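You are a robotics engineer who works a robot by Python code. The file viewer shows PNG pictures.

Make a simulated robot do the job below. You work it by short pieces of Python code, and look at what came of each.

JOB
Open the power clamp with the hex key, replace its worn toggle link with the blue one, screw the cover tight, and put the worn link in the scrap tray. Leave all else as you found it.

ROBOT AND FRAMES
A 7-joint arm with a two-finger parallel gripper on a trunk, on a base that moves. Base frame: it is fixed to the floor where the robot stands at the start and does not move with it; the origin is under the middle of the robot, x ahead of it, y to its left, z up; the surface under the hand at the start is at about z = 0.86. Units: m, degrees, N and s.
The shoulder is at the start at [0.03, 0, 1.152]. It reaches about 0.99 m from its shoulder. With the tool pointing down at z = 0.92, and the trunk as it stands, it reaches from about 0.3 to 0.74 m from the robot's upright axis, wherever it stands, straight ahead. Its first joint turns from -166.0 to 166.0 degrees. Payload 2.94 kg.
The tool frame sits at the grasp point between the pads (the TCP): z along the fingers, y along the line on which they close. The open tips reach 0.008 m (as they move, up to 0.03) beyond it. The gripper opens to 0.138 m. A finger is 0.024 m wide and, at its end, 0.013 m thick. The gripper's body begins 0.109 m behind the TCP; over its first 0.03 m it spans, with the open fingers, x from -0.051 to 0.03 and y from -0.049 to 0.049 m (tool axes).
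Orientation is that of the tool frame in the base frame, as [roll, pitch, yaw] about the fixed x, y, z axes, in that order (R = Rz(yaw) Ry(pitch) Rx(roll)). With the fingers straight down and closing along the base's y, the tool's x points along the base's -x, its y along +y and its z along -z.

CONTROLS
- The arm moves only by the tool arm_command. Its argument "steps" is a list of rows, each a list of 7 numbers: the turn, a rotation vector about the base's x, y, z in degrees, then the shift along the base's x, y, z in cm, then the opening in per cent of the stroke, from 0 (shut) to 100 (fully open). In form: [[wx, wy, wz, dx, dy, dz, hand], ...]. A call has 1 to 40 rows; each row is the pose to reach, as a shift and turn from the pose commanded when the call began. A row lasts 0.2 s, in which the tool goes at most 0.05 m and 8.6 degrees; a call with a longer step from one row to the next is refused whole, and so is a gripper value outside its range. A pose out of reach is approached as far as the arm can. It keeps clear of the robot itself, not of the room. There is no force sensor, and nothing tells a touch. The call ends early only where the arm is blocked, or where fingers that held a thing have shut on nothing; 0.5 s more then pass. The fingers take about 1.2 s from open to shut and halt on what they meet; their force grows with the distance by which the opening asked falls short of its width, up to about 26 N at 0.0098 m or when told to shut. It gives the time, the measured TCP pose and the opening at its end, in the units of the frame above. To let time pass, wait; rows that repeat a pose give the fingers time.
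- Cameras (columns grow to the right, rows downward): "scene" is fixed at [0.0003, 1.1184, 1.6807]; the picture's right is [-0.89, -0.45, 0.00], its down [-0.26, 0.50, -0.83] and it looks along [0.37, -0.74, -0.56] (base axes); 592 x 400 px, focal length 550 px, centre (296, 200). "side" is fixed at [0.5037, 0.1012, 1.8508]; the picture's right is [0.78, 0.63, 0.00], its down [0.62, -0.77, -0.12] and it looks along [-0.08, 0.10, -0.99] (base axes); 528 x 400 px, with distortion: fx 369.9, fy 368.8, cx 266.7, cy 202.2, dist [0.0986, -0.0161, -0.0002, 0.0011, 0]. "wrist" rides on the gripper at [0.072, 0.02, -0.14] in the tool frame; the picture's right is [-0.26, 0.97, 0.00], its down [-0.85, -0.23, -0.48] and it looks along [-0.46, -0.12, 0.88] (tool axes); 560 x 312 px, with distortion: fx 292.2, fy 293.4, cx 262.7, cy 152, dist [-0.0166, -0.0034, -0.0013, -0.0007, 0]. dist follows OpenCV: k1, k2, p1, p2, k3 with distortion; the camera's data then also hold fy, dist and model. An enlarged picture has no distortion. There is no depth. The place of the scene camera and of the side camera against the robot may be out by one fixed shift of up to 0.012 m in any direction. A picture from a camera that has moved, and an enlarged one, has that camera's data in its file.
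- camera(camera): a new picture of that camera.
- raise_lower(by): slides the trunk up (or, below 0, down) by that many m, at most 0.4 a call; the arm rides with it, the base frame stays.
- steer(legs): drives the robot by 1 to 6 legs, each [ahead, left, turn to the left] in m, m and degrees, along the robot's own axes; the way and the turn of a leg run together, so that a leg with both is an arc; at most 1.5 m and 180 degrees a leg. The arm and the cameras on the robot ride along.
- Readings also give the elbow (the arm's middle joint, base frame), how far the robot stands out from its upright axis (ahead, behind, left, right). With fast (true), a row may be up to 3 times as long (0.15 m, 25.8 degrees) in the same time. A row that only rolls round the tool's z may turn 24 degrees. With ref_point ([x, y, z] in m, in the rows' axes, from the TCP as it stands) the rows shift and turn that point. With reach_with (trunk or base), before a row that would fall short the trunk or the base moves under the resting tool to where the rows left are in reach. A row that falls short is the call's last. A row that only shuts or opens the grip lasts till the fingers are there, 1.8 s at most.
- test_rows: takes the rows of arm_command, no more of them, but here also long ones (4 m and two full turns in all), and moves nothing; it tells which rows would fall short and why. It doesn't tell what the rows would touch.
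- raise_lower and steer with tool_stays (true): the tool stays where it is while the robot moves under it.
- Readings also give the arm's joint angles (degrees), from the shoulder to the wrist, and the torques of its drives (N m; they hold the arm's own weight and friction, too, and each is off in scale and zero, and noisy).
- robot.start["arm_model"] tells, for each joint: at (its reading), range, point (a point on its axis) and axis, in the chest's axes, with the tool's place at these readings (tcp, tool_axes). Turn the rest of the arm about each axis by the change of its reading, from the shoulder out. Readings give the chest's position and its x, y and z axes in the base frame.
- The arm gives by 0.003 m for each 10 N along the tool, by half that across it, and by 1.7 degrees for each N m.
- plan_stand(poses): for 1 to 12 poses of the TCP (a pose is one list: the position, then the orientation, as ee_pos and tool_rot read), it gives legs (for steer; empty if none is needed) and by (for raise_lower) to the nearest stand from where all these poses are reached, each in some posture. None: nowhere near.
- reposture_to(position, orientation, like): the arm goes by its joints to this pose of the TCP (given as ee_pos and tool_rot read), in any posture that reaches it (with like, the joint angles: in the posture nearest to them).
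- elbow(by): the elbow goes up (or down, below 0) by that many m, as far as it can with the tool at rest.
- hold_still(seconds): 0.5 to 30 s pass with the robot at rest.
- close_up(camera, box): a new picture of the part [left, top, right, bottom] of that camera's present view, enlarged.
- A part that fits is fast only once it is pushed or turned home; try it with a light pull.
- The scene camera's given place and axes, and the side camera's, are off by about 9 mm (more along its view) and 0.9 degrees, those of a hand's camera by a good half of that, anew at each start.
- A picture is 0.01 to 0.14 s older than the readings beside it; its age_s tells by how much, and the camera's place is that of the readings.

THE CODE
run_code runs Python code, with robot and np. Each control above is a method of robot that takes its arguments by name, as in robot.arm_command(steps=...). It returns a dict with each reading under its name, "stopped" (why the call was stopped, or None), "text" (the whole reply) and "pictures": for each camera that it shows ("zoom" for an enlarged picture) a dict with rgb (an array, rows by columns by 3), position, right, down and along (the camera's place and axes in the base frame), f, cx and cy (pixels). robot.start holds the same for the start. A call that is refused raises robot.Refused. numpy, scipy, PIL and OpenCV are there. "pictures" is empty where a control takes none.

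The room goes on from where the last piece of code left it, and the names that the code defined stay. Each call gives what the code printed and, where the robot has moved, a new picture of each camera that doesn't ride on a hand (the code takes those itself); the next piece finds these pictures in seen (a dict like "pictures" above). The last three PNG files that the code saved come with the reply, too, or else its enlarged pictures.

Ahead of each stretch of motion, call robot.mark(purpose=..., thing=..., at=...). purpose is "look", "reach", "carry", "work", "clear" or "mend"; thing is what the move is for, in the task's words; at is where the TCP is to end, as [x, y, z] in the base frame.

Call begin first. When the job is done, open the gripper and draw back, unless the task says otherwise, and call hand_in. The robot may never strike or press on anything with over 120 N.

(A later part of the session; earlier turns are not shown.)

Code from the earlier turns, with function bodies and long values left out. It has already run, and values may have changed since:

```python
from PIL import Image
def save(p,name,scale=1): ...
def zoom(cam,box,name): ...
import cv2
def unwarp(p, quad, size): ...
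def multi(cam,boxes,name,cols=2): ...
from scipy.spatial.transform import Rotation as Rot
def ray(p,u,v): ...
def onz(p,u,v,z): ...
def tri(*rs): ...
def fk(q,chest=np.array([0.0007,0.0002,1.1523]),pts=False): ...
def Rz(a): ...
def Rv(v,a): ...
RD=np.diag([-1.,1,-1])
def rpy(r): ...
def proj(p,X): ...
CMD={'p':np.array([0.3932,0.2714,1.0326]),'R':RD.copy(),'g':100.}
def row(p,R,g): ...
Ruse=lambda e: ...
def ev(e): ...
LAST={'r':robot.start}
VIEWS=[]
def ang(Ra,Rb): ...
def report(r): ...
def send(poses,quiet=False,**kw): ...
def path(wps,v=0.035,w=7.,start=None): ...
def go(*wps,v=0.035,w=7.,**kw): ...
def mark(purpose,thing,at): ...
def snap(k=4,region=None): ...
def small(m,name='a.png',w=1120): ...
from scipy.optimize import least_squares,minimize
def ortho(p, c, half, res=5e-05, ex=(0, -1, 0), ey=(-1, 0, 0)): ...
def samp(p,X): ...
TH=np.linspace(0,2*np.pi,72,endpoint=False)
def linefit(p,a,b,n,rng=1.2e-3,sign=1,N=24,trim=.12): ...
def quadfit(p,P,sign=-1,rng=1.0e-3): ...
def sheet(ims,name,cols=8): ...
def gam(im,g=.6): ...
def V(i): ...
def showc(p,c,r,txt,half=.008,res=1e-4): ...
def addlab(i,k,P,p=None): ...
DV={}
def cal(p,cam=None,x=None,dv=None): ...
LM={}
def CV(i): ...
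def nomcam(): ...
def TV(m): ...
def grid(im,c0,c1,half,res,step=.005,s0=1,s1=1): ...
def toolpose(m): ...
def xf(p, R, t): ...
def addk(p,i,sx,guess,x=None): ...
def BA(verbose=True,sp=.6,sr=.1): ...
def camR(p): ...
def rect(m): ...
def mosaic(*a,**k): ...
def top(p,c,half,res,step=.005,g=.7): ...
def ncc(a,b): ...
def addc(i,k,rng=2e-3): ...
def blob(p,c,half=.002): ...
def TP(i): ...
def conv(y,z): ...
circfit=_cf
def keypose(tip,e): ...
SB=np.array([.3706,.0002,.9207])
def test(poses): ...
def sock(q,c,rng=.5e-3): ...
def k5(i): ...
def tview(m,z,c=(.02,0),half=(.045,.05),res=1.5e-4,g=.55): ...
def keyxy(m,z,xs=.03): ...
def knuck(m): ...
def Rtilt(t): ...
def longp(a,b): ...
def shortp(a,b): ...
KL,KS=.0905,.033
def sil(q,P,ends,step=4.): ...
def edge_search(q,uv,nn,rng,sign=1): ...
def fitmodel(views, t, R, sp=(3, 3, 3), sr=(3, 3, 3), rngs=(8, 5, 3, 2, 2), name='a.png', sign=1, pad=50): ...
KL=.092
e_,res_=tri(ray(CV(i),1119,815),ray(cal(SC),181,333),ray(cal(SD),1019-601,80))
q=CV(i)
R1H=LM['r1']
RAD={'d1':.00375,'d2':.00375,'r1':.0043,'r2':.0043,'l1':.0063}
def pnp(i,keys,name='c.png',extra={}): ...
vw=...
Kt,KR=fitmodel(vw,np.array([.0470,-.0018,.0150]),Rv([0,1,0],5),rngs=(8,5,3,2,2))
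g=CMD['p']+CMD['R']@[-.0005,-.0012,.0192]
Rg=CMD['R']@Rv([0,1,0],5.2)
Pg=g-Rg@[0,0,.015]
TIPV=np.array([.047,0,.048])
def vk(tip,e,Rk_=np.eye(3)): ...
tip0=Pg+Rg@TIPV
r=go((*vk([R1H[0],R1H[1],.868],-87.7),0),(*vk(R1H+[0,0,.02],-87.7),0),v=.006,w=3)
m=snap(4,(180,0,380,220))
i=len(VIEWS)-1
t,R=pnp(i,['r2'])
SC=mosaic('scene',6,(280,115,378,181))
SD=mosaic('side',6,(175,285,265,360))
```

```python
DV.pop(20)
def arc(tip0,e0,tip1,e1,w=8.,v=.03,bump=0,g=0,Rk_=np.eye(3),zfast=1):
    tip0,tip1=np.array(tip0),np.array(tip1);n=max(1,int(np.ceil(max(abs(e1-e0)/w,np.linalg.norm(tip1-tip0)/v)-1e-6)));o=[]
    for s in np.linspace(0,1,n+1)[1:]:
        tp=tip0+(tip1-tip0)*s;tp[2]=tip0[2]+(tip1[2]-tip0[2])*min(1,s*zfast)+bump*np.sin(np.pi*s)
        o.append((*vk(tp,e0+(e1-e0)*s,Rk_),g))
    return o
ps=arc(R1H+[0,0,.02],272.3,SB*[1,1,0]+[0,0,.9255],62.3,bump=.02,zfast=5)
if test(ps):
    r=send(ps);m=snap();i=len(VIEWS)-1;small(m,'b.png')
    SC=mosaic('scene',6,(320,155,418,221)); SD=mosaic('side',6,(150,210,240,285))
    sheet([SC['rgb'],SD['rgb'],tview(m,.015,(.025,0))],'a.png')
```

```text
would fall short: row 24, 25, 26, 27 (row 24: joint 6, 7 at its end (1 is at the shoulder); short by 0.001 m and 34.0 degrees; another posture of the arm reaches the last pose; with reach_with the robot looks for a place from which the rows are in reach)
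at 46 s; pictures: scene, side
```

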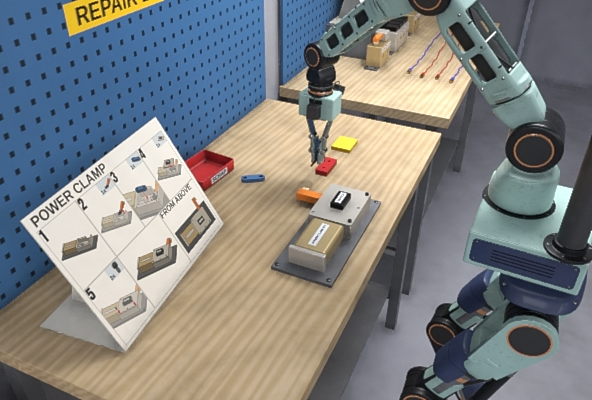

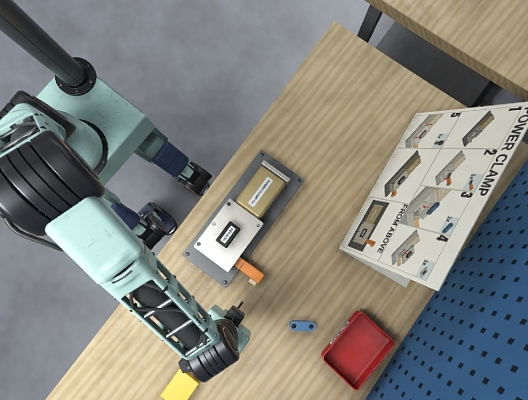

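```python
print(LAST['r']['text'])
hv=SB*[1,1,0]+[0,0,.9255]
test(arc(R1H+[0,0,.02],272.3,hv,122.3,bump=.02,zfast=5))
test(arc(R1H+[0,0,.02],272.3,hv,182.3,bump=.02,zfast=5)+arc(hv,182.3,hv,2.3))
test(arc(R1H+[0,0,.02],272.3,hv,242.3,bump=.02,zfast=5)+arc(hv,242.3,hv,362.3))
test([(*vk(hv,e),0) for e in (242,182,122,92,62,32,2)])
print([np.round(row(*c),1) for c in ps[21:25]])
```

```text
clock: 45.7
ee_pos: [0.5446, -0.0841, 0.9455]
tool_rot: [-179.8, 0.0, -87.6]
opening: 0.0048
joint angles: [-3.1, 36.7, -16.9, 96.2, 13.4, 48.9, -111.8]
joint torques: [-0.87, -18.22, -1.8, -7.76, -0.1, 0.12, 0.17]
elbow: [0.2689, 0.0038, 1.421]
joints allow a turn about the tool's z of: [320.0, -110.0]
trunk travel left (down, up): [-0.373, 0.081]
robot x, y, heading: [-0.0011, 0.0005, -0.1]
stands out: [0.594, 0.283, 0.283, 0.283]
chest position: [-0.001, 0.0006, 1.1527]
chest axes: [[1.0, 0.0, 0.0], [0.0, 1.0, 0.0], [0.0, 0.0, 1.0]]
every row is in reach
would fall short: row 24, 25, 26, 27 (row 24: joint 6, 7 at its end (1 is at the shoulder); short by 0.001 m and 32.0 degrees; another posture of the arm reaches the last pose; with reach_with the robot looks for a place from which the rows are in reach)
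every row is in reach
would fall short: row 4, 5 (row 4: joint 6, 7 at its end (1 is at the shoulder); short by 0.002 m and 35.0 degrees; another posture of the arm reaches the last pose; with reach_with the robot looks for a place from which the rows are in reach)
[array([  -0. ,   -0. , -171.1,  -13.3,    1.4,    4. ,    0. ]), array([  -0. ,   -0. , -178.9,  -14.6,    1.8,    3.8,    0. ]), array([  0. ,   0. , 173.3, -15.9,   2.3,   3.5,   0. ]), array([  0. ,   0. , 165.6, -17.2,   2.9,   3.3,   0. ])]
at 46 s; pictures: scene, side
```

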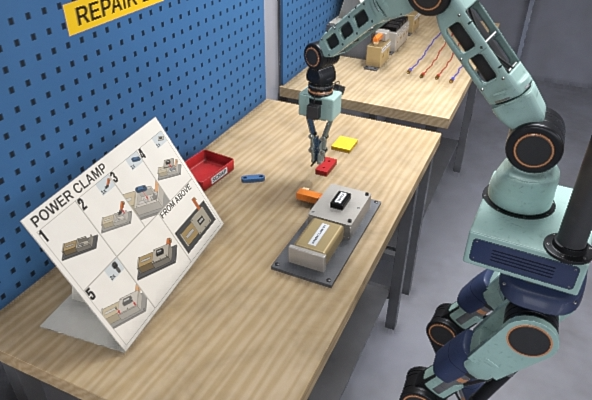

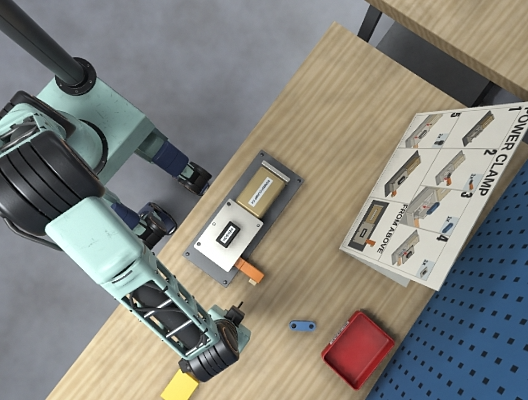

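```python
def rows_of(poses):
    out=[];prev=np.zeros(3)
    for c in poses:
        r_=np.array(row(*c),float);v=r_[:3];n=np.linalg.norm(v)
        if n>1e-6: r_[:3]=min([v/n*(n+360*k) for k in(-2,-1,0,1)],key=lambda u:np.linalg.norm(u-prev))
        prev=r_[:3].copy();out.append([float(x) for x in r_])
    return out
def test(poses):
    t=robot.test_rows(steps=rows_of(poses[:40]))['text'];print(t);return t.startswith('every')
def send(poses,quiet=False,**kw):
    for i in range(0,len(poses),40):
        ch=poses[i:i+40]
        r=robot.arm_command(steps=rows_of(ch),**kw)
        CMD['p'],CMD['R'],CMD['g']=np.array(ch[-1][0],float),ch[-1][1].copy(),float(ch[-1][2]); LAST['r']=r
        if r['stopped']: print('STOPPED',r['text']); report(r); raise RuntimeError('stopped')
    if not quiet: report(r)
    return r
if test(ps):
    r=send(ps);m=snap();i=len(VIEWS)-1;small(m,'b.png')
    SC=mosaic('scene',6,(320,155,418,221)); SD=mosaic('side',6,(150,210,240,285))
    sheet([SC['rgb'],SD['rgb'],tview(m,.015,(.025,0))],'a.png')
```

```text
every row is in reach
t 51.6 pos [ 0.3495 -0.0419  0.9729] err mm [ 0.75 -0.49 -0.6 ] rot err [ 0.09 -0.05  0.  ] open 0.0048 stopped None
   q [-61.7, 29.5, -79.9, 135.0, 41.2, 47.5, 70.3] tau [-0.46, -5.8, -3.86, -6.18, -0.11, 0.1, 0.09] chest [-0.001, 0.0005, 1.1533]
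view 21
at 52 s; pictures: scene, side, b.png, a.png
```

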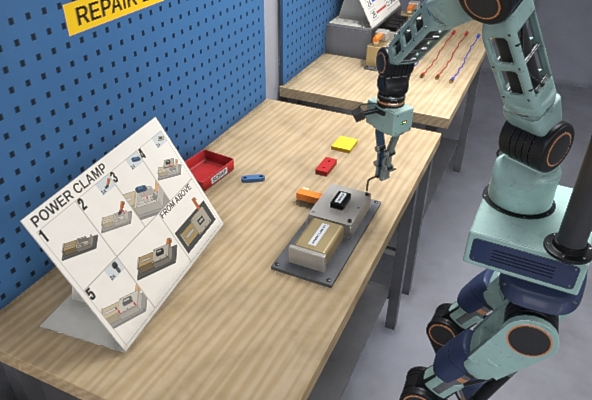

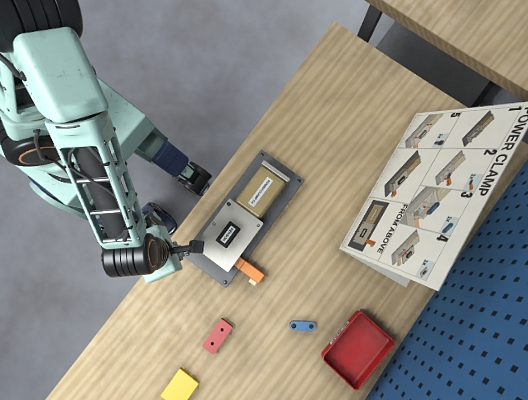

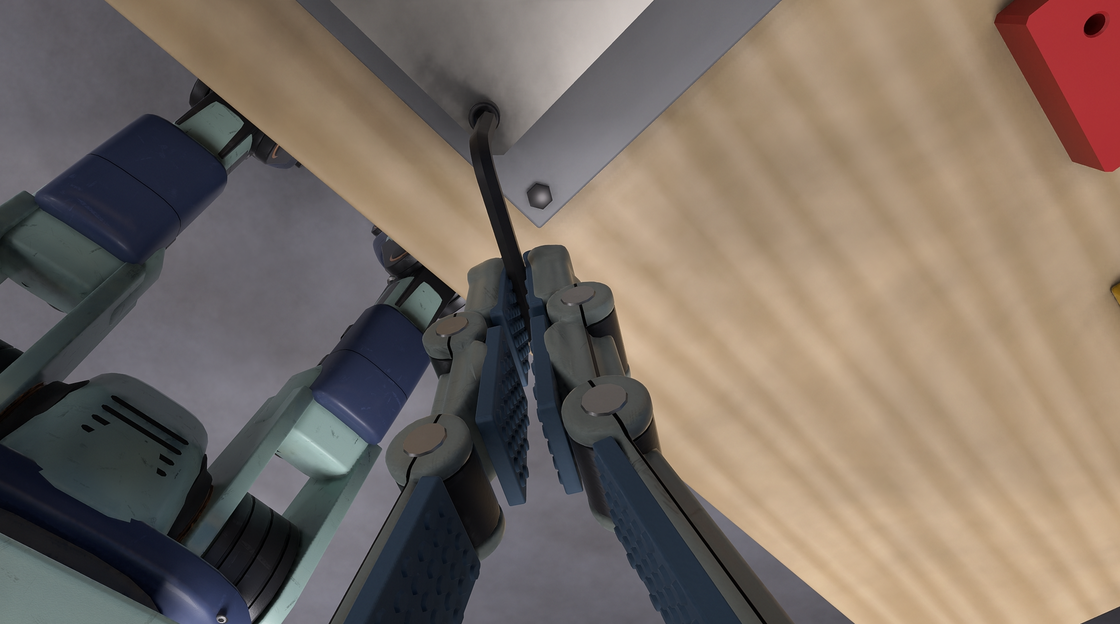

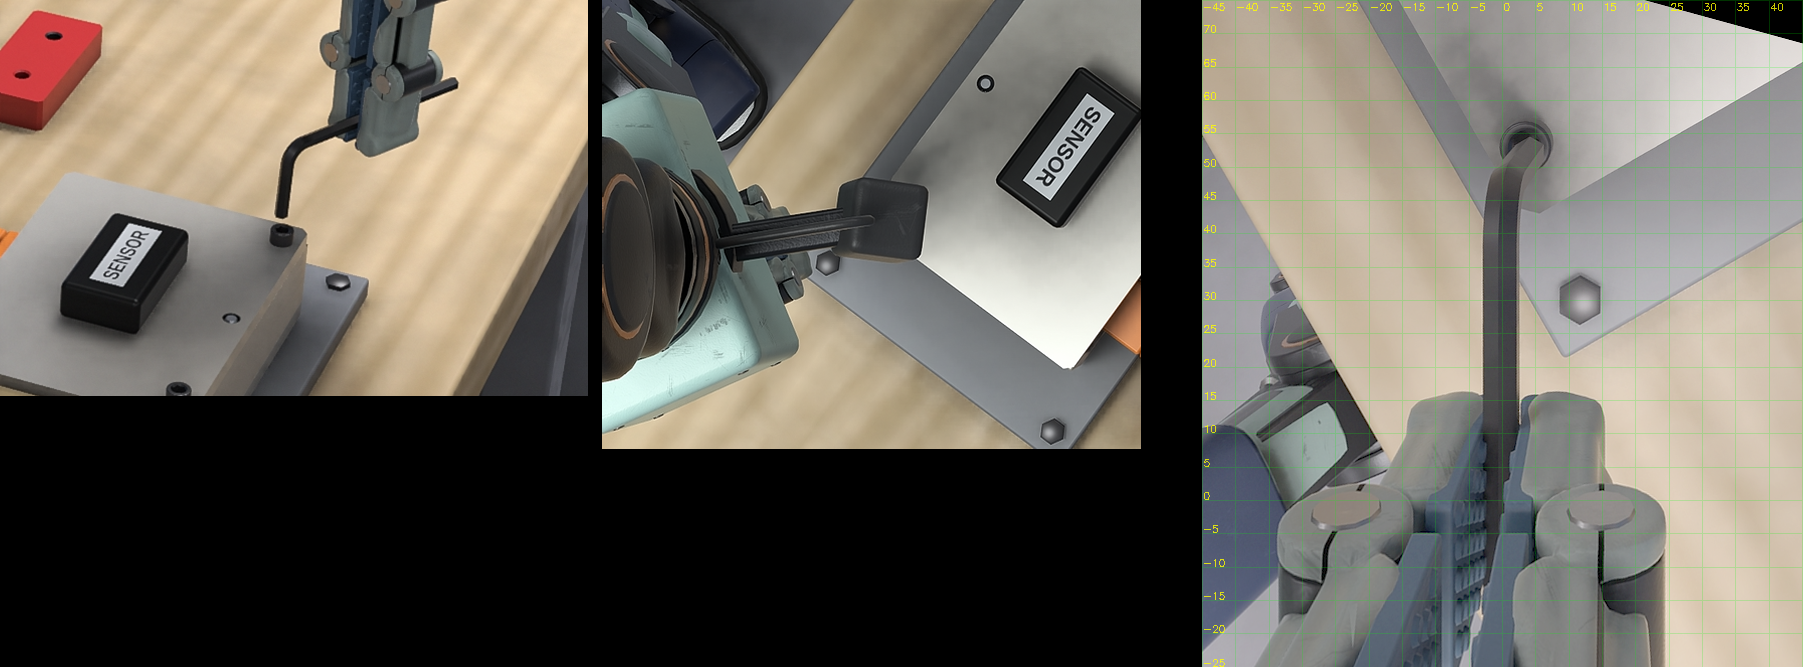

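```python
SA=np.r_[LM['sA'][:2],.9194];SB=np.r_[LM['sB'][:2],.9194]
def cyl(r,z0,z1,n=32): a=np.arange(n)*2*np.pi/n; return np.array([[r*np.cos(t),r*np.sin(t),z] for z in(z0,z1) for t in a])
HEAD=cyl(.005,-.0057,-.0006)
def head(q,c,name='c.png',rngs=(10,6,3,2)):
    return fitmodel([(q,[(HEAD,(1,1))],1)],np.array(c),np.eye(3),sp=(5,5,.001),sr=(.001,)*3,rngs=rngs,name=name,pad=30)[0]
q=CV(i);c=head(q,SB,'b.png');LM['hB']=SB;LM['hA']=SA
t,R=pnp(i,['r1'],extra={'hB':proj(q,c)})
full=[(longp(-.03,-.009),(0,0)),(longp(-KL,-.075),(1,0)),(shortp(.009,KS),(0,1))]
Kt,KR=fitmodel([(TV(i),[(longp(-.034,-.009),(0,0)),(shortp(.012,.024),(0,0))],1),(xf(cal(SC),R,t),full,1)],np.array([.0465,0,.015]),np.eye(3),sr=(.3,3,.5))
print(Kt*1e3,Rot.from_matrix(KR).as_euler('xyz',degrees=True),'tip-SB',(t+R@(Kt+KR@[0,0,KS])-SB)*1e3)
def tipview(i,Kt,KR,S=None,half=.008):
    tp=Kt+KR@[0,0,KS];q=TV(i);res=3e-5;im=gam(ortho(q,tp,half,res,(0,1,0),(-1,0,0)),.42).copy();n=im.shape[0]//2
    for P in shortp(KS,KS)[:6]:
        d=Kt+KR@P-tp;cv2.circle(im,(int(round(n+d[1]/res)),int(round(n-d[0]/res))),2,(0,255,0),-1)
    return im
Image.fromarray(tipview(i,Kt,KR)).save('c.png')
```

```text
fit: change [ 1.2   0.74 -0.   -0.    0.    0.  ] median px 0.4
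pnp [-0.81 -0.9   0.47  0.08  0.01  0.38] max px 0.16  tool-cmd [ 1.81 -2.71 -0.86]
fit: change [ 0.88 -0.19  0.24 -0.33  0.27  0.11] median px 0.38
[47.3848 -0.1874 15.2419] [-0.3315  0.2683  0.1048] tip-SB [ 1.457  -1.5764  5.0952]
at 52 s; pictures: b.png, a.png, c.png
```

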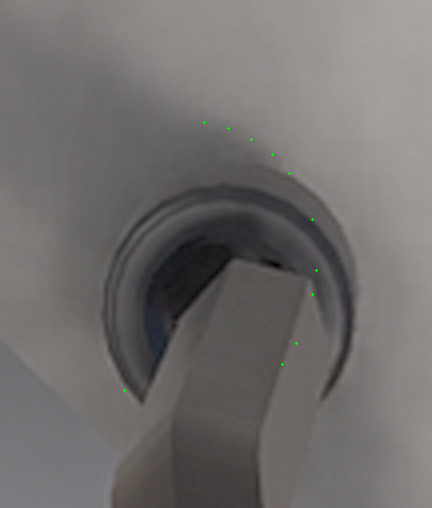

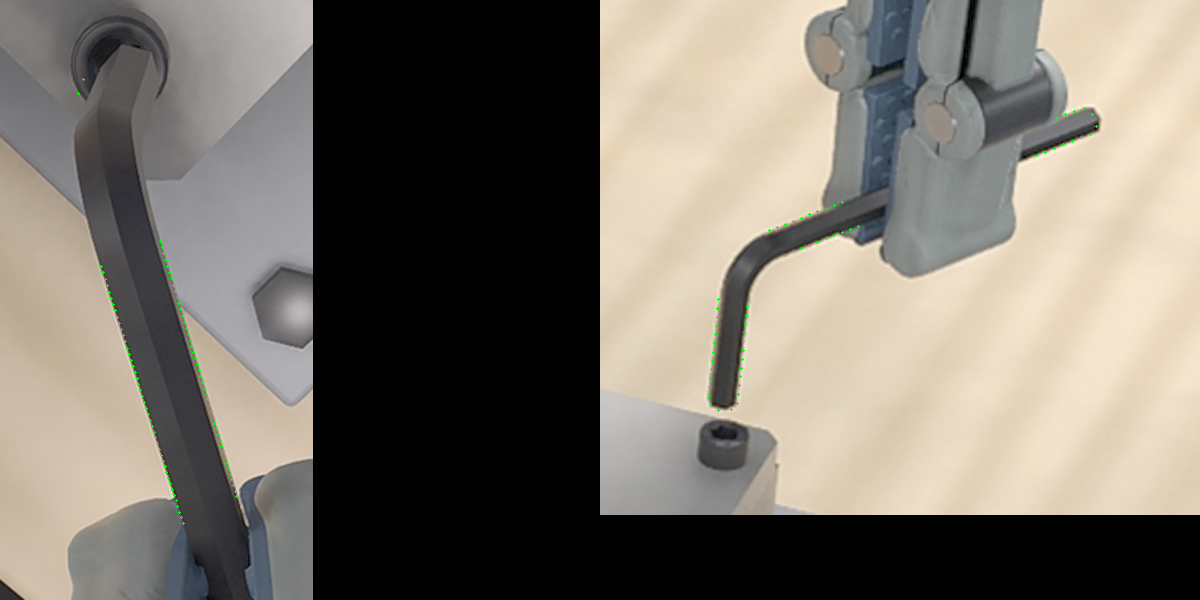

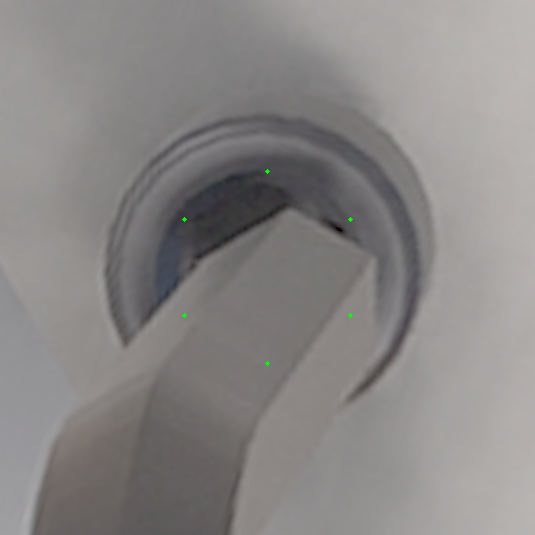

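```python
def rimfit(q,c,az,span=100,rng=2.5e-3,r0=.0030,r1=.0049):
    th=np.radians(az+np.linspace(-span,span,50));U=np.stack([np.cos(th),np.sin(th),0*th],1);rr=np.linspace(r0,r1,20);c=np.array(c,float)
    def sc(x):
        x=np.atleast_2d(x);cc=c+np.c_[x,0*x[:,0]]*1e-3
        I=np.log(samp(q,cc[:,None,None]+rr[None,:,None,None]*U[None,None]).mean(-1)+8);g=np.diff(I,axis=1);g=np.sign(g)*np.sqrt(abs(g))
        return -(g.mean(2)**2).sum(1)
    gr=np.arange(-rng*1e3,rng*1e3+.01,.125);G=np.array([(a,b) for a in gr for b in gr]);x=G[np.argmin(sc(G))]
    x=minimize(lambda x:sc(x)[0],x,method='Nelder-Mead',options=dict(initial_simplex=np.vstack([x,x+np.eye(2)*.06]),xatol=3e-3)).x
    return c+np.r_[x,0]*1e-3
def locate(i,S,keys=[],rng=3e-3):
    DV.pop(i,None);q=CV(i);R=TP(i)[1];az=np.degrees(np.arctan2(R[1,0],R[0,0]));c=rimfit(q,S,az-15,rng=rng);LM['_']=np.array(S)
    t,R=pnp(i,keys,None,extra={'_':proj(q,c)});return t,R
def sockview(i,S,half=.008):
    R=TP(i)[1];ex=R[:,1]*[1,1,0];ex/=np.linalg.norm(ex);res=3e-5;q=CV(i);im=gam(ortho(q,S,half,res,ex,np.cross(ex,[0,0,1])),.42).copy();n=im.shape[0]//2
    for r_ in(.00315,.0047):
        for a in TH[::2]: cv2.circle(im,(int(round(n+r_/res*np.cos(a))),int(round(n+r_/res*np.sin(a)))),1,(0,255,0),-1)
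    return im
t,R=locate(i,SB,['r1'])
tipray=ray(TV(i),*proj(TV(i),np.array([.04643,.00072,.04824])))
Kt,KR=fitmodel([(TV(i),[(longp(-.034,-.009),(0,0))],1),(xf(cal(SC),R,t),full,1)],np.array([.0464,0,.015]),Rv([1,0,0],-1),sp=(.1,1,2),sr=(1,2,.5))
print(Kt*1e3,Rot.from_matrix(KR).as_euler('xyz',degrees=True),'tip',(Kt+KR@[0,0,KS])*1e3,'tip-SB',(t+R@(Kt+KR@[0,0,KS])-SB)*1e3)
print('socket in tool',R.T@(SB-t)*1e3)
sheet([tipview(i,Kt,KR),sockview(i,SB)],'c.png')
```

```text
pnp [-1.32  1.54  1.57 -0.02 -0.07  0.02] max px 0.08  tool-cmd [ 1.29 -0.28  0.25]
fit: change [-0.02 -0.24  0.31 -0.88  0.   -0.01] median px 0.2
[46.3826 -0.23   15.3179] [-1.8752  0.0021 -0.011 ] tip [46.384   0.8499 48.3003] tip-SB [ 1.4765 -0.7852  6.1004]
socket in tool [46.3872 -0.8158 54.4025]
at 52 s; pictures: a.png, c.png
```

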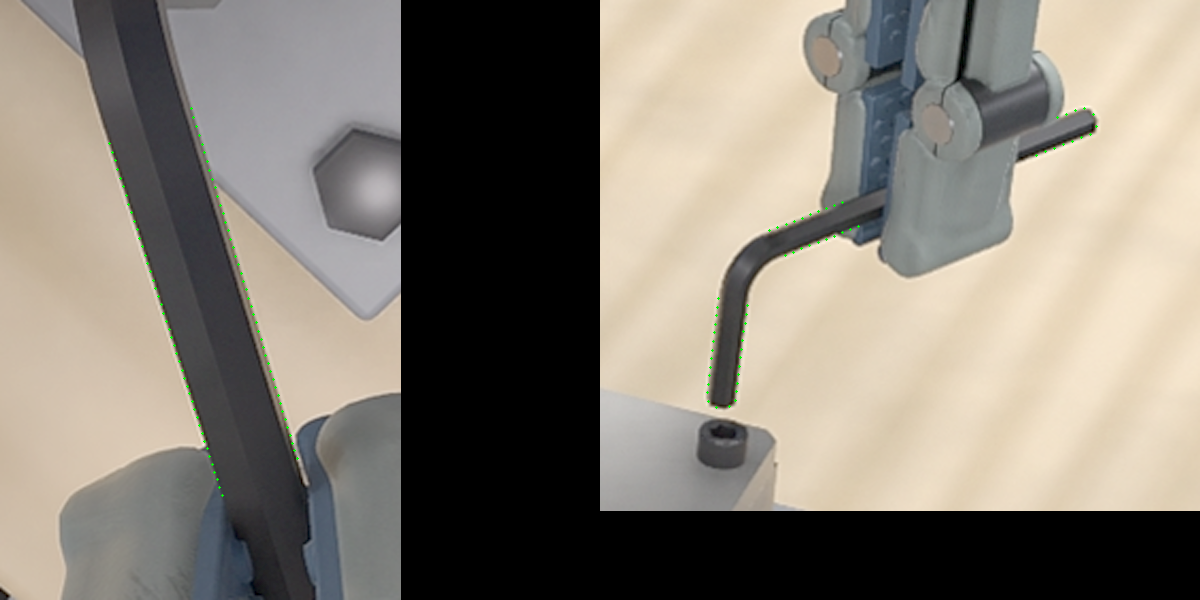

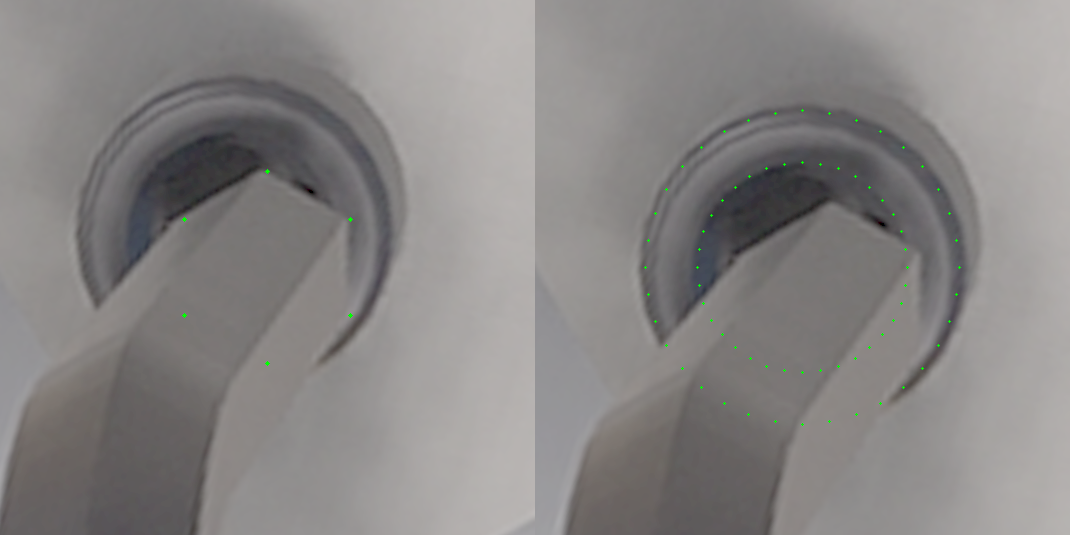

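```python
KR=Rv([1,0,0],-1.7);TIPV=np.array([.04645,.00075,.0483]);Kt=TIPV-KR@[0,0,KS]
def tipcmd(): return CMD['p']+CMD['R']@TIPV
def look(S,name='c.png',scene=None):
    m=snap(6,(195,32,288,84));i=len(VIEWS)-1;t,R=locate(i,S);d=t+R@TIPV-S;print('tip-socket',np.round(d*1e3,2))
    ims=[tipview(i,Kt,KR),sockview(i,S)]
    u,v=proj(cal(robot.start['pictures']['scene'],'scene'),S+[0,0,.02]);sc=mosaic('scene',6,(int(u-49),int(v-33),int(u+49),int(v+33)));m['scene']=sc
    ims.append(cv2.resize(sc['rgb'][60:330,160:430],None,fx=2,fy=2,interpolation=cv2.INTER_CUBIC));sheet(ims,name);return d
d=t+R@TIPV-SB;E=62.3
mark('work','cover screw with the hex key',vk(SB-[0,0,.003],E,KR)[0])
r=go((*vk(tipcmd()-d+[0,0,.001],E,KR),0),v=.003)
d=look(SB)
```

```text
t 52.3 pos [ 0.3487 -0.0427  0.9681] err mm [ 0.1 -1.3 -0.3] rot err [ 0.27  0.08 -0.1 ] open 0.0048 stopped None
   q [-58.4, 30.6, -77.2, 133.9, 41.6, 49.2, 69.6] tau [-0.69, -7.53, -4.12, -5.97, 0.0, 0.21, 0.11] chest [-0.0008, 0.0005, 1.1533]
view 22
pnp [-1.08  0.13  0.2   0.    0.01  0.01] max px 0.01  tool-cmd [ 0.81 -0.39  0.68]
tip-socket [-0.71 -0.01  1.42]
at 52 s; pictures: scene, side, c.png
```

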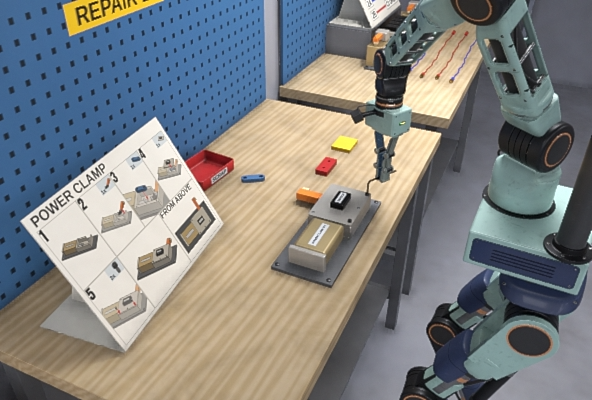

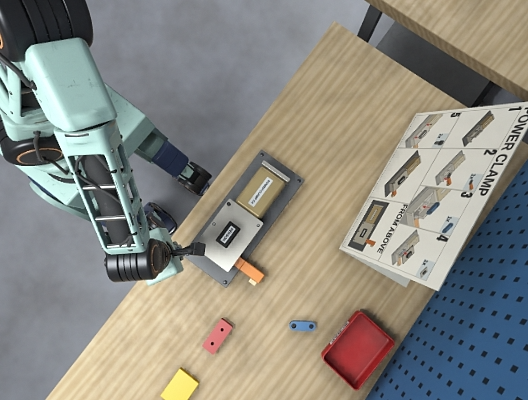

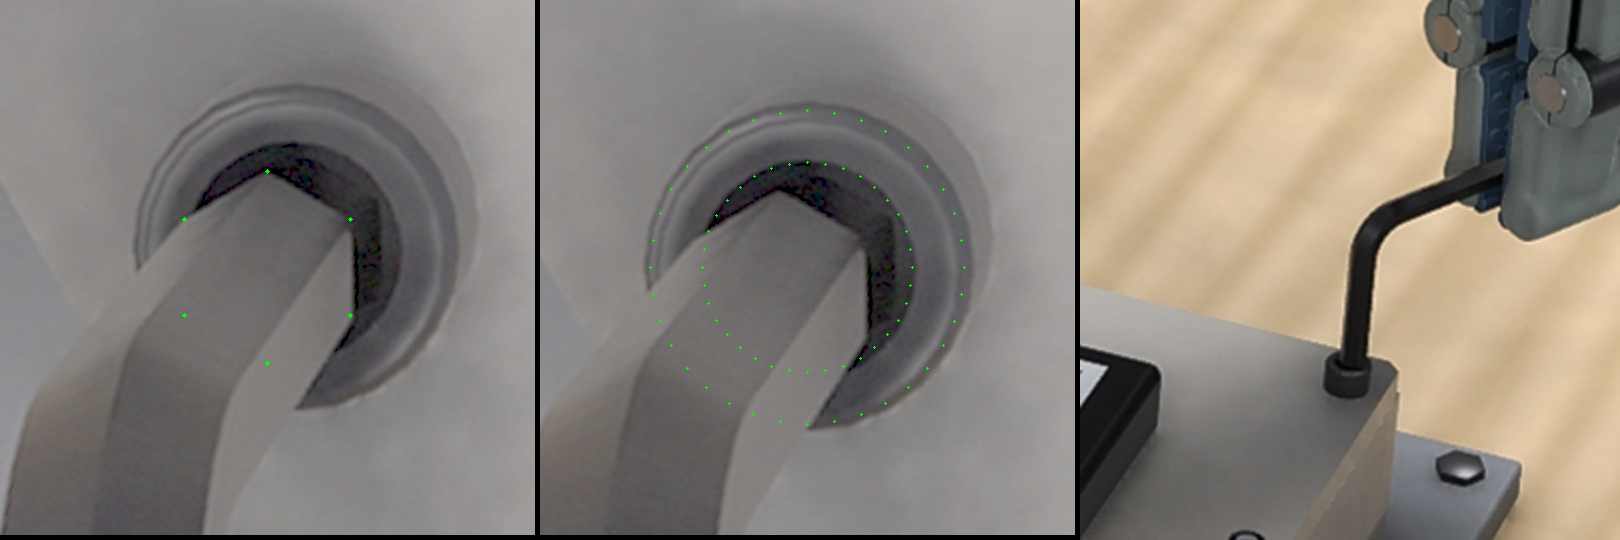

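```python
def look(S,name='c.png'):
    m=snap(6,(195,32,288,84));i=len(VIEWS)-1;t,R=locate(i,S)
    u,v=proj(cal(robot.start['pictures']['scene'],'scene'),S+[0,0,.02]);sc=mosaic('scene',6,(int(u-49),int(v-33),int(u+49),int(v+33)));m['scene']=sc
    ims=[tipview(i,Kt,KR),sockview(i,S)]
    # slide the hand along the wrist camera's line of sight until the key fits the scene picture
    dirn=CV(i)['position']-S;dirn/=dirn[2]
    try:
        kt,_=fitmodel([(cal(sc),[(longp(-.03,-.009),(0,0)),(longp(-KL,-.07),(1,0)),(shortp(.009,.025),(0,0))],1)],t+R@Kt,R@KR,sp=(.05,.05,3),sr=(.01,)*3,rngs=(4,3,2),name=None)
        dz=(kt-t-R@Kt)[2]
    except Exception as e: dz=0;print('no scene fit')
    DV[i][:3]+=dirn*dz*1e3;t,R=TP(i);d=t+R@TIPV-S;print('tip-socket',np.round(d*1e3,2),' tip-cmd',np.round((S+d-tipcmd())*1e3,2))
    ims.append(cv2.resize(sc['rgb'][60:330,160:430],None,fx=2,fy=2,interpolation=cv2.INTER_CUBIC));sheet(ims,name);return d
r=go((*vk(tipcmd()+[.0007,0,-.0003],E,KR),0),(*vk(tipcmd()+[.0007,0,-.0018],E,KR),0),v=.001)
d=look(SB)
```

```text
t 53.1 pos [ 0.3491 -0.0416  0.9672] err mm [-0.2 -0.2  0.6] rot err [0.18 0.13 0.  ] open 0.0048 stopped None
   q [-58.2, 30.7, -76.8, 133.8, 41.8, 49.1, 69.6] tau [-0.82, -6.93, -4.12, -5.37, 0.06, 0.03, 0.11] chest [-0.0009, 0.0006, 1.1532]
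view 23
pnp [-1.47  0.4   0.26  0.01  0.02  0.02] max px 0.02  tool-cmd [1.04 0.23 0.85]
fit: change [-0.01 -0.01  0.23  0.   -0.    0.  ] median px 0.42
tip-socket [ 0.17  0.56 -0.46]  tip-cmd [0.71 0.37 0.64]
at 53 s; pictures: scene, side, c.png
```

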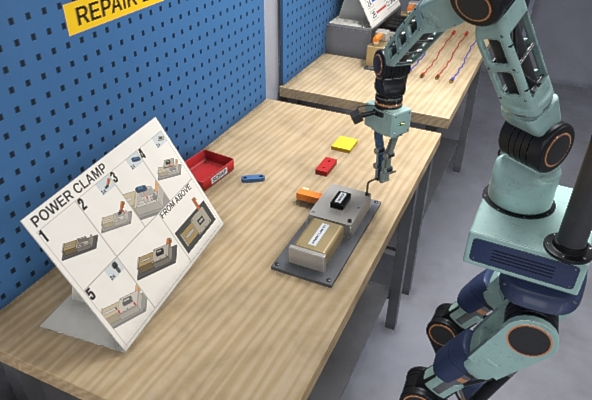

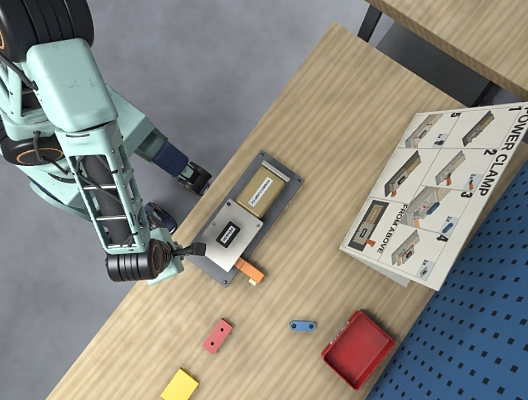

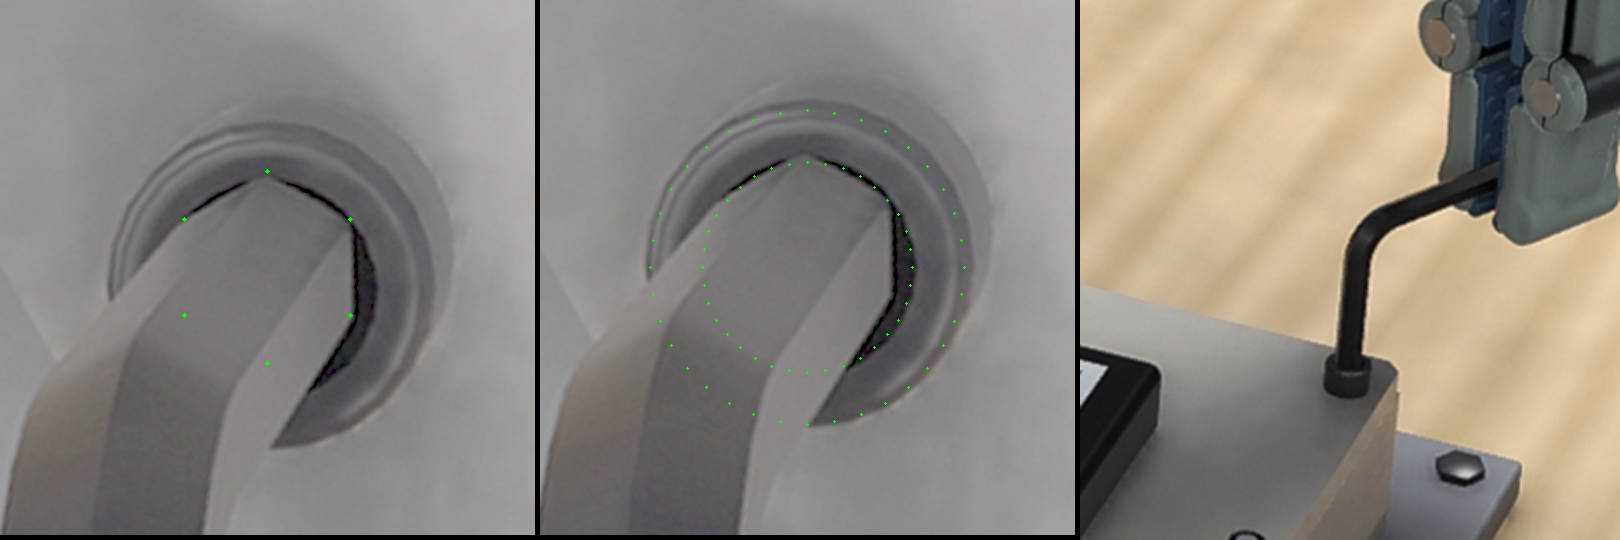

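```python
r=go((*vk(tipcmd()+[-.00015,-.0005,-.0002],E,KR),0),(*vk(tipcmd()+[-.00015,-.0005,-.0015],E,KR),0),v=.0007)
d=look(SB)
```

```text
t 53.8 pos [ 0.349  -0.0425  0.9648] err mm [-0.15 -0.6  -0.3 ] rot err [0.18 0.13 0.  ] open 0.0048 stopped None
   q [-57.8, 30.7, -76.6, 133.9, 42.0, 48.9, 69.3] tau [-1.17, -6.54, -4.4, -5.43, -0.1, 0.02, 0.16] chest [-0.0009, 0.0006, 1.1533]
view 24
pnp [-0.56  0.13  0.1   0.    0.01  0.01] max px 0.01  tool-cmd [ 0.71 -0.1   0.26]
fit: change [ 0.    0.   -0.97 -0.    0.   -0.  ] median px 0.25
tip-socket [ 0.07 -0.14 -1.27]  tip-cmd [0.76 0.17 1.33]
at 54 s; pictures: scene, side, c.png
```

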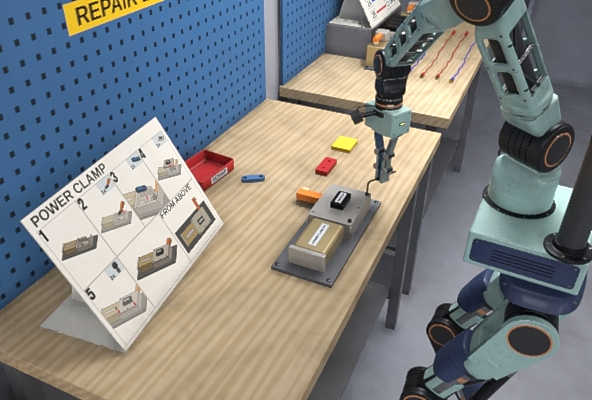

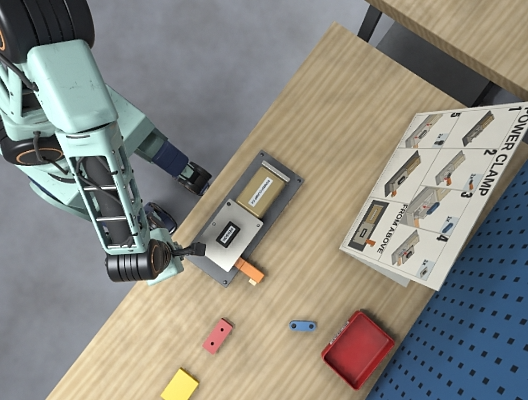

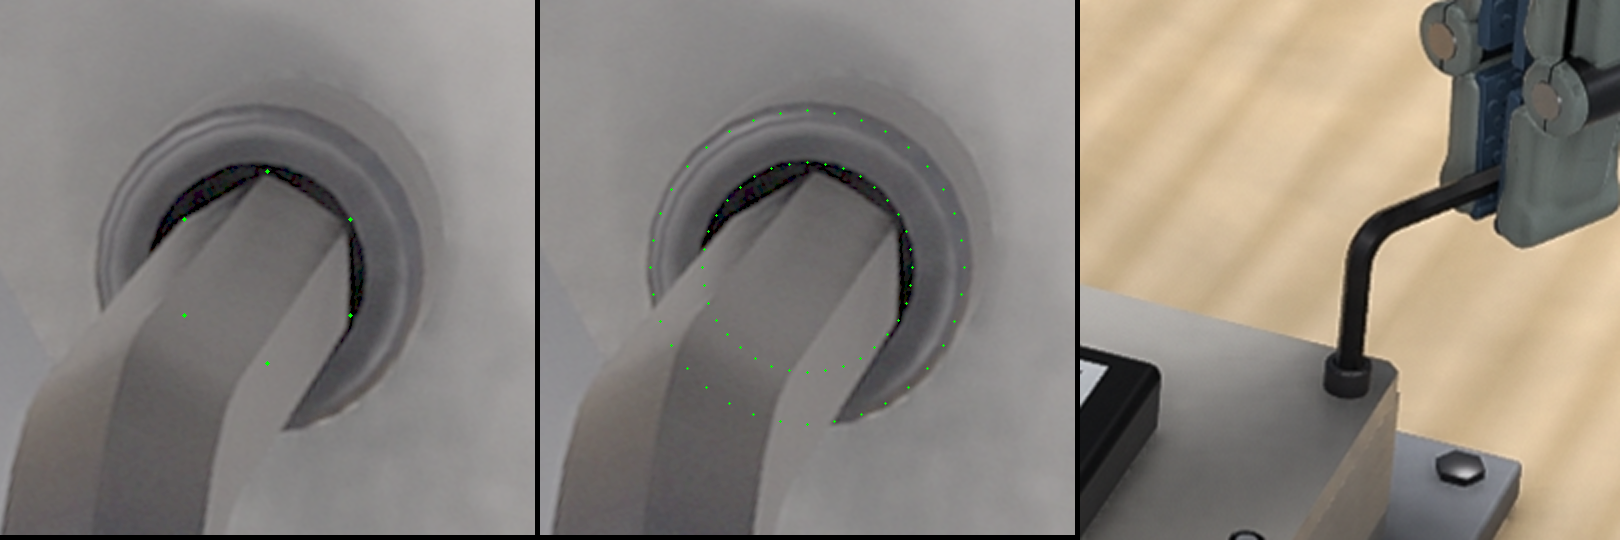

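```python
r=go((*vk(tipcmd()+[0,0,-.0024],E,KR),0),v=.001)
d=look(SB)
```

```text
t 54.6 pos [ 0.3487 -0.0421  0.9652] err mm [-0.45 -0.2   2.5 ] rot err [ 0.27 -0.14 -0.1 ] open 0.0048 stopped None
   q [-57.2, 30.7, -76.0, 134.1, 42.5, 48.4, 68.9] tau [-0.33, -6.07, -3.65, -5.06, -0.22, 0.19, 0.09] chest [-0.001, 0.0007, 1.1533]
view 25
pnp [-1.47  0.32  0.27  0.01  0.02  0.02] max px 0.02  tool-cmd [ 0.74 -0.1   1.27]
fit: change [-0.  -0.   0.2  0.   0.   0. ] median px 0.38
tip-socket [-0.05 -0.11 -3.69]  tip-cmd [0.64 0.2  1.32]
at 55 s; pictures: scene, side, c.png
```

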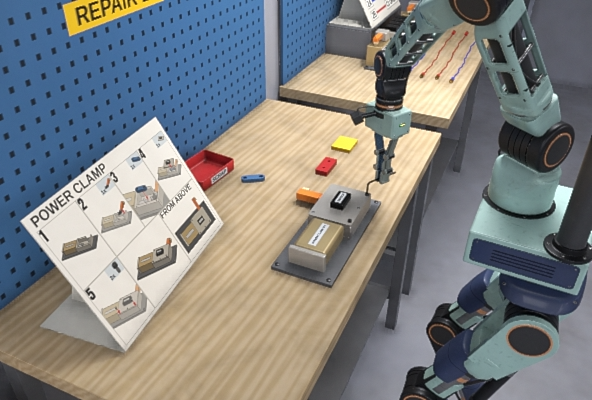

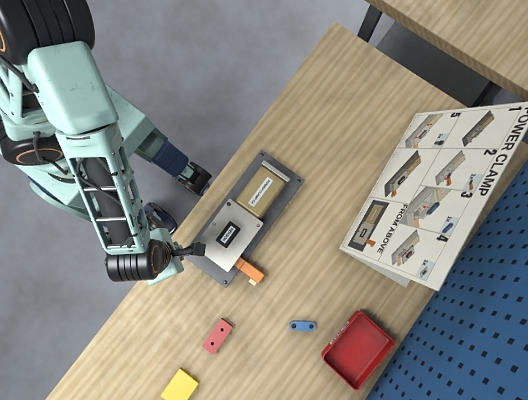

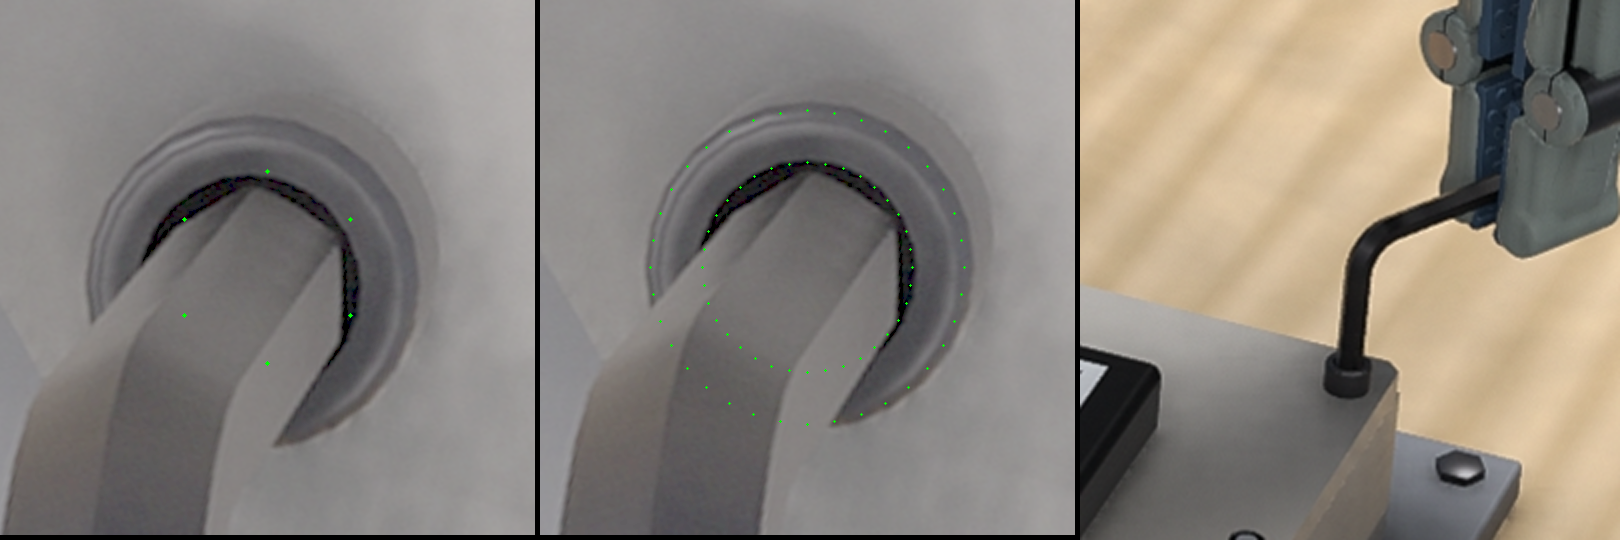

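```python
def turn(de,dtip=(0,0,0),w=6.,g=0):
    global E
    ps=arc(tipcmd(),E,tipcmd()+np.array(dtip),E+de,w=w,g=g,Rk_=KR);r=send(ps);E+=de;return r
r=turn(16,w=3)
d=look(SB); m=snap(4,(180,0,380,220));knuck(m);Image.fromarray(tview(m,.0153,(.025,0))).save('a.png')
```

```text
t 56.1 pos [ 0.3618 -0.0459  0.9637] err mm [0.41 0.18 1.  ] rot err [-0.02 -0.1  -0.1 ] open 0.0048 stopped None
   q [-53.7, 29.5, -71.5, 131.8, 39.2, 47.3, 56.6] tau [-0.75, -7.65, -3.18, -4.76, -0.14, 0.05, 0.14] chest [-0.001, 0.0005, 1.1531]
view 26
pnp [-1.23  0.85  0.08  0.01  0.01  0.02] max px 0.02  tool-cmd [0.49 0.32 1.43]
fit: change [ 0.    0.01  0.02 -0.    0.    0.  ] median px 0.26
tip-socket [-0.27  0.03 -3.59]  tip-cmd [0.41 0.34 1.41]
view 27
knuckles [-15.6192 -12.0416] [ 15.6299 -12.066 ] -> opening 3.449073876216115
at 56 s; pictures: scene, side, c.png, a.png
```

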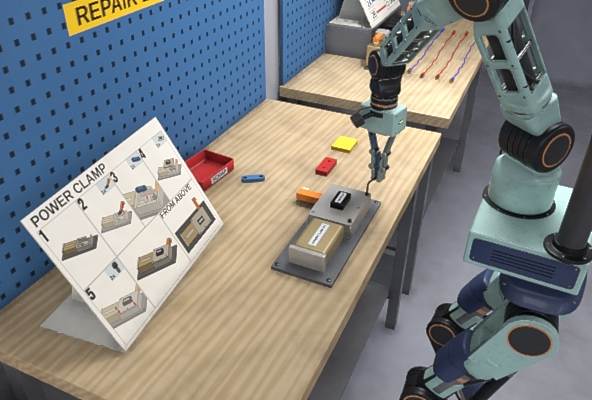

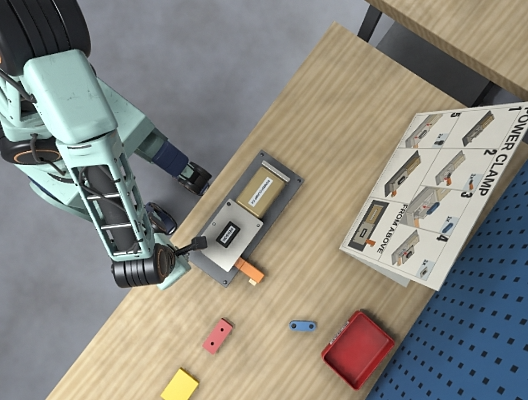

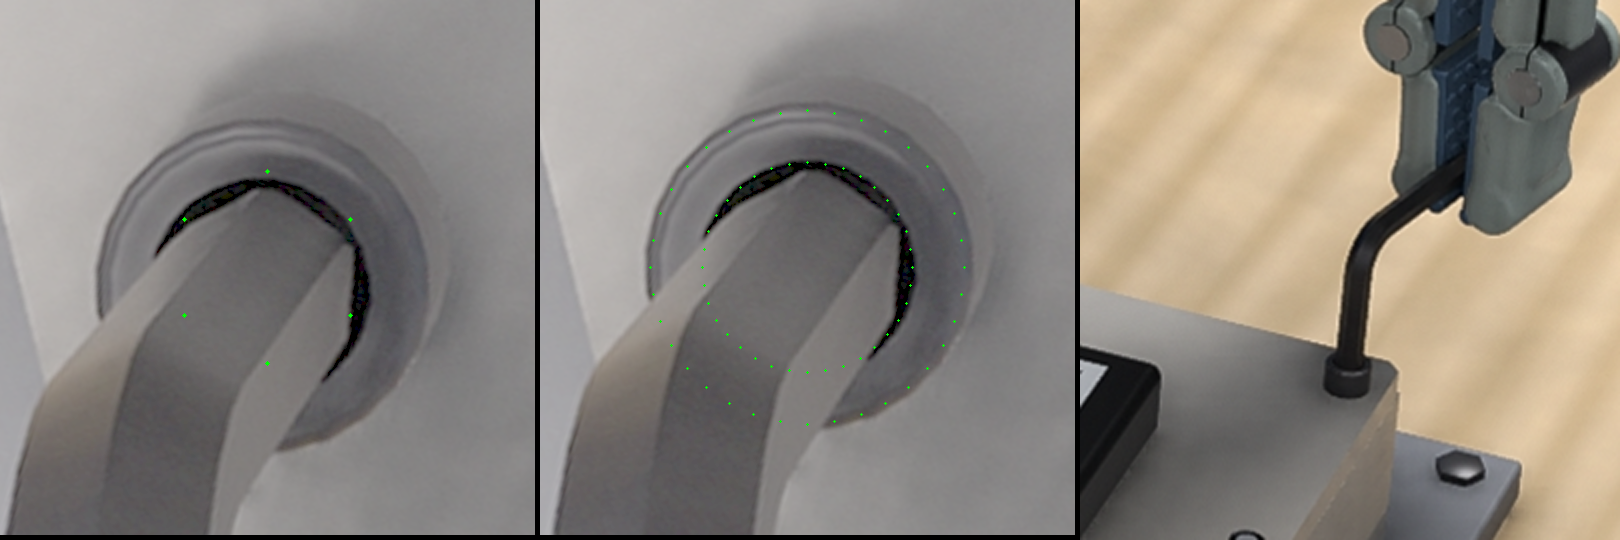

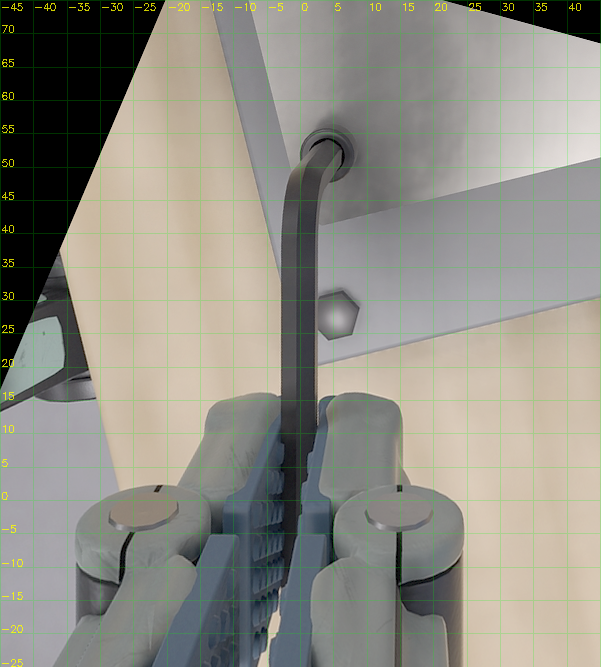

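```python
r=turn(24,(.0002,0,0),w=3)
d=look(SB)
```

```text
t 58.2 pos [ 0.3808 -0.0459  0.9641] err mm [-0.1  -0.21  1.4 ] rot err [ 0.24 -0.15  0.1 ] open 0.0048 stopped None
   q [-47.7, 27.4, -63.7, 128.4, 34.4, 45.7, 38.3] tau [-1.02, -7.62, -2.47, -5.1, 0.01, 0.56, 0.11] chest [-0.0011, 0.0005, 1.153]
view 28
pnp [-0.85 -0.54  0.19 -0.    0.01  0.01] max px 0.01  tool-cmd [ 0.16 -0.1   0.09]
fit: change [ 0.    0.01 -1.35 -0.    0.    0.  ] median px 0.53
tip-socket [-0.29 -0.04 -3.44]  tip-cmd [0.2  0.27 1.56]
at 58 s; pictures: scene, side, c.png
```

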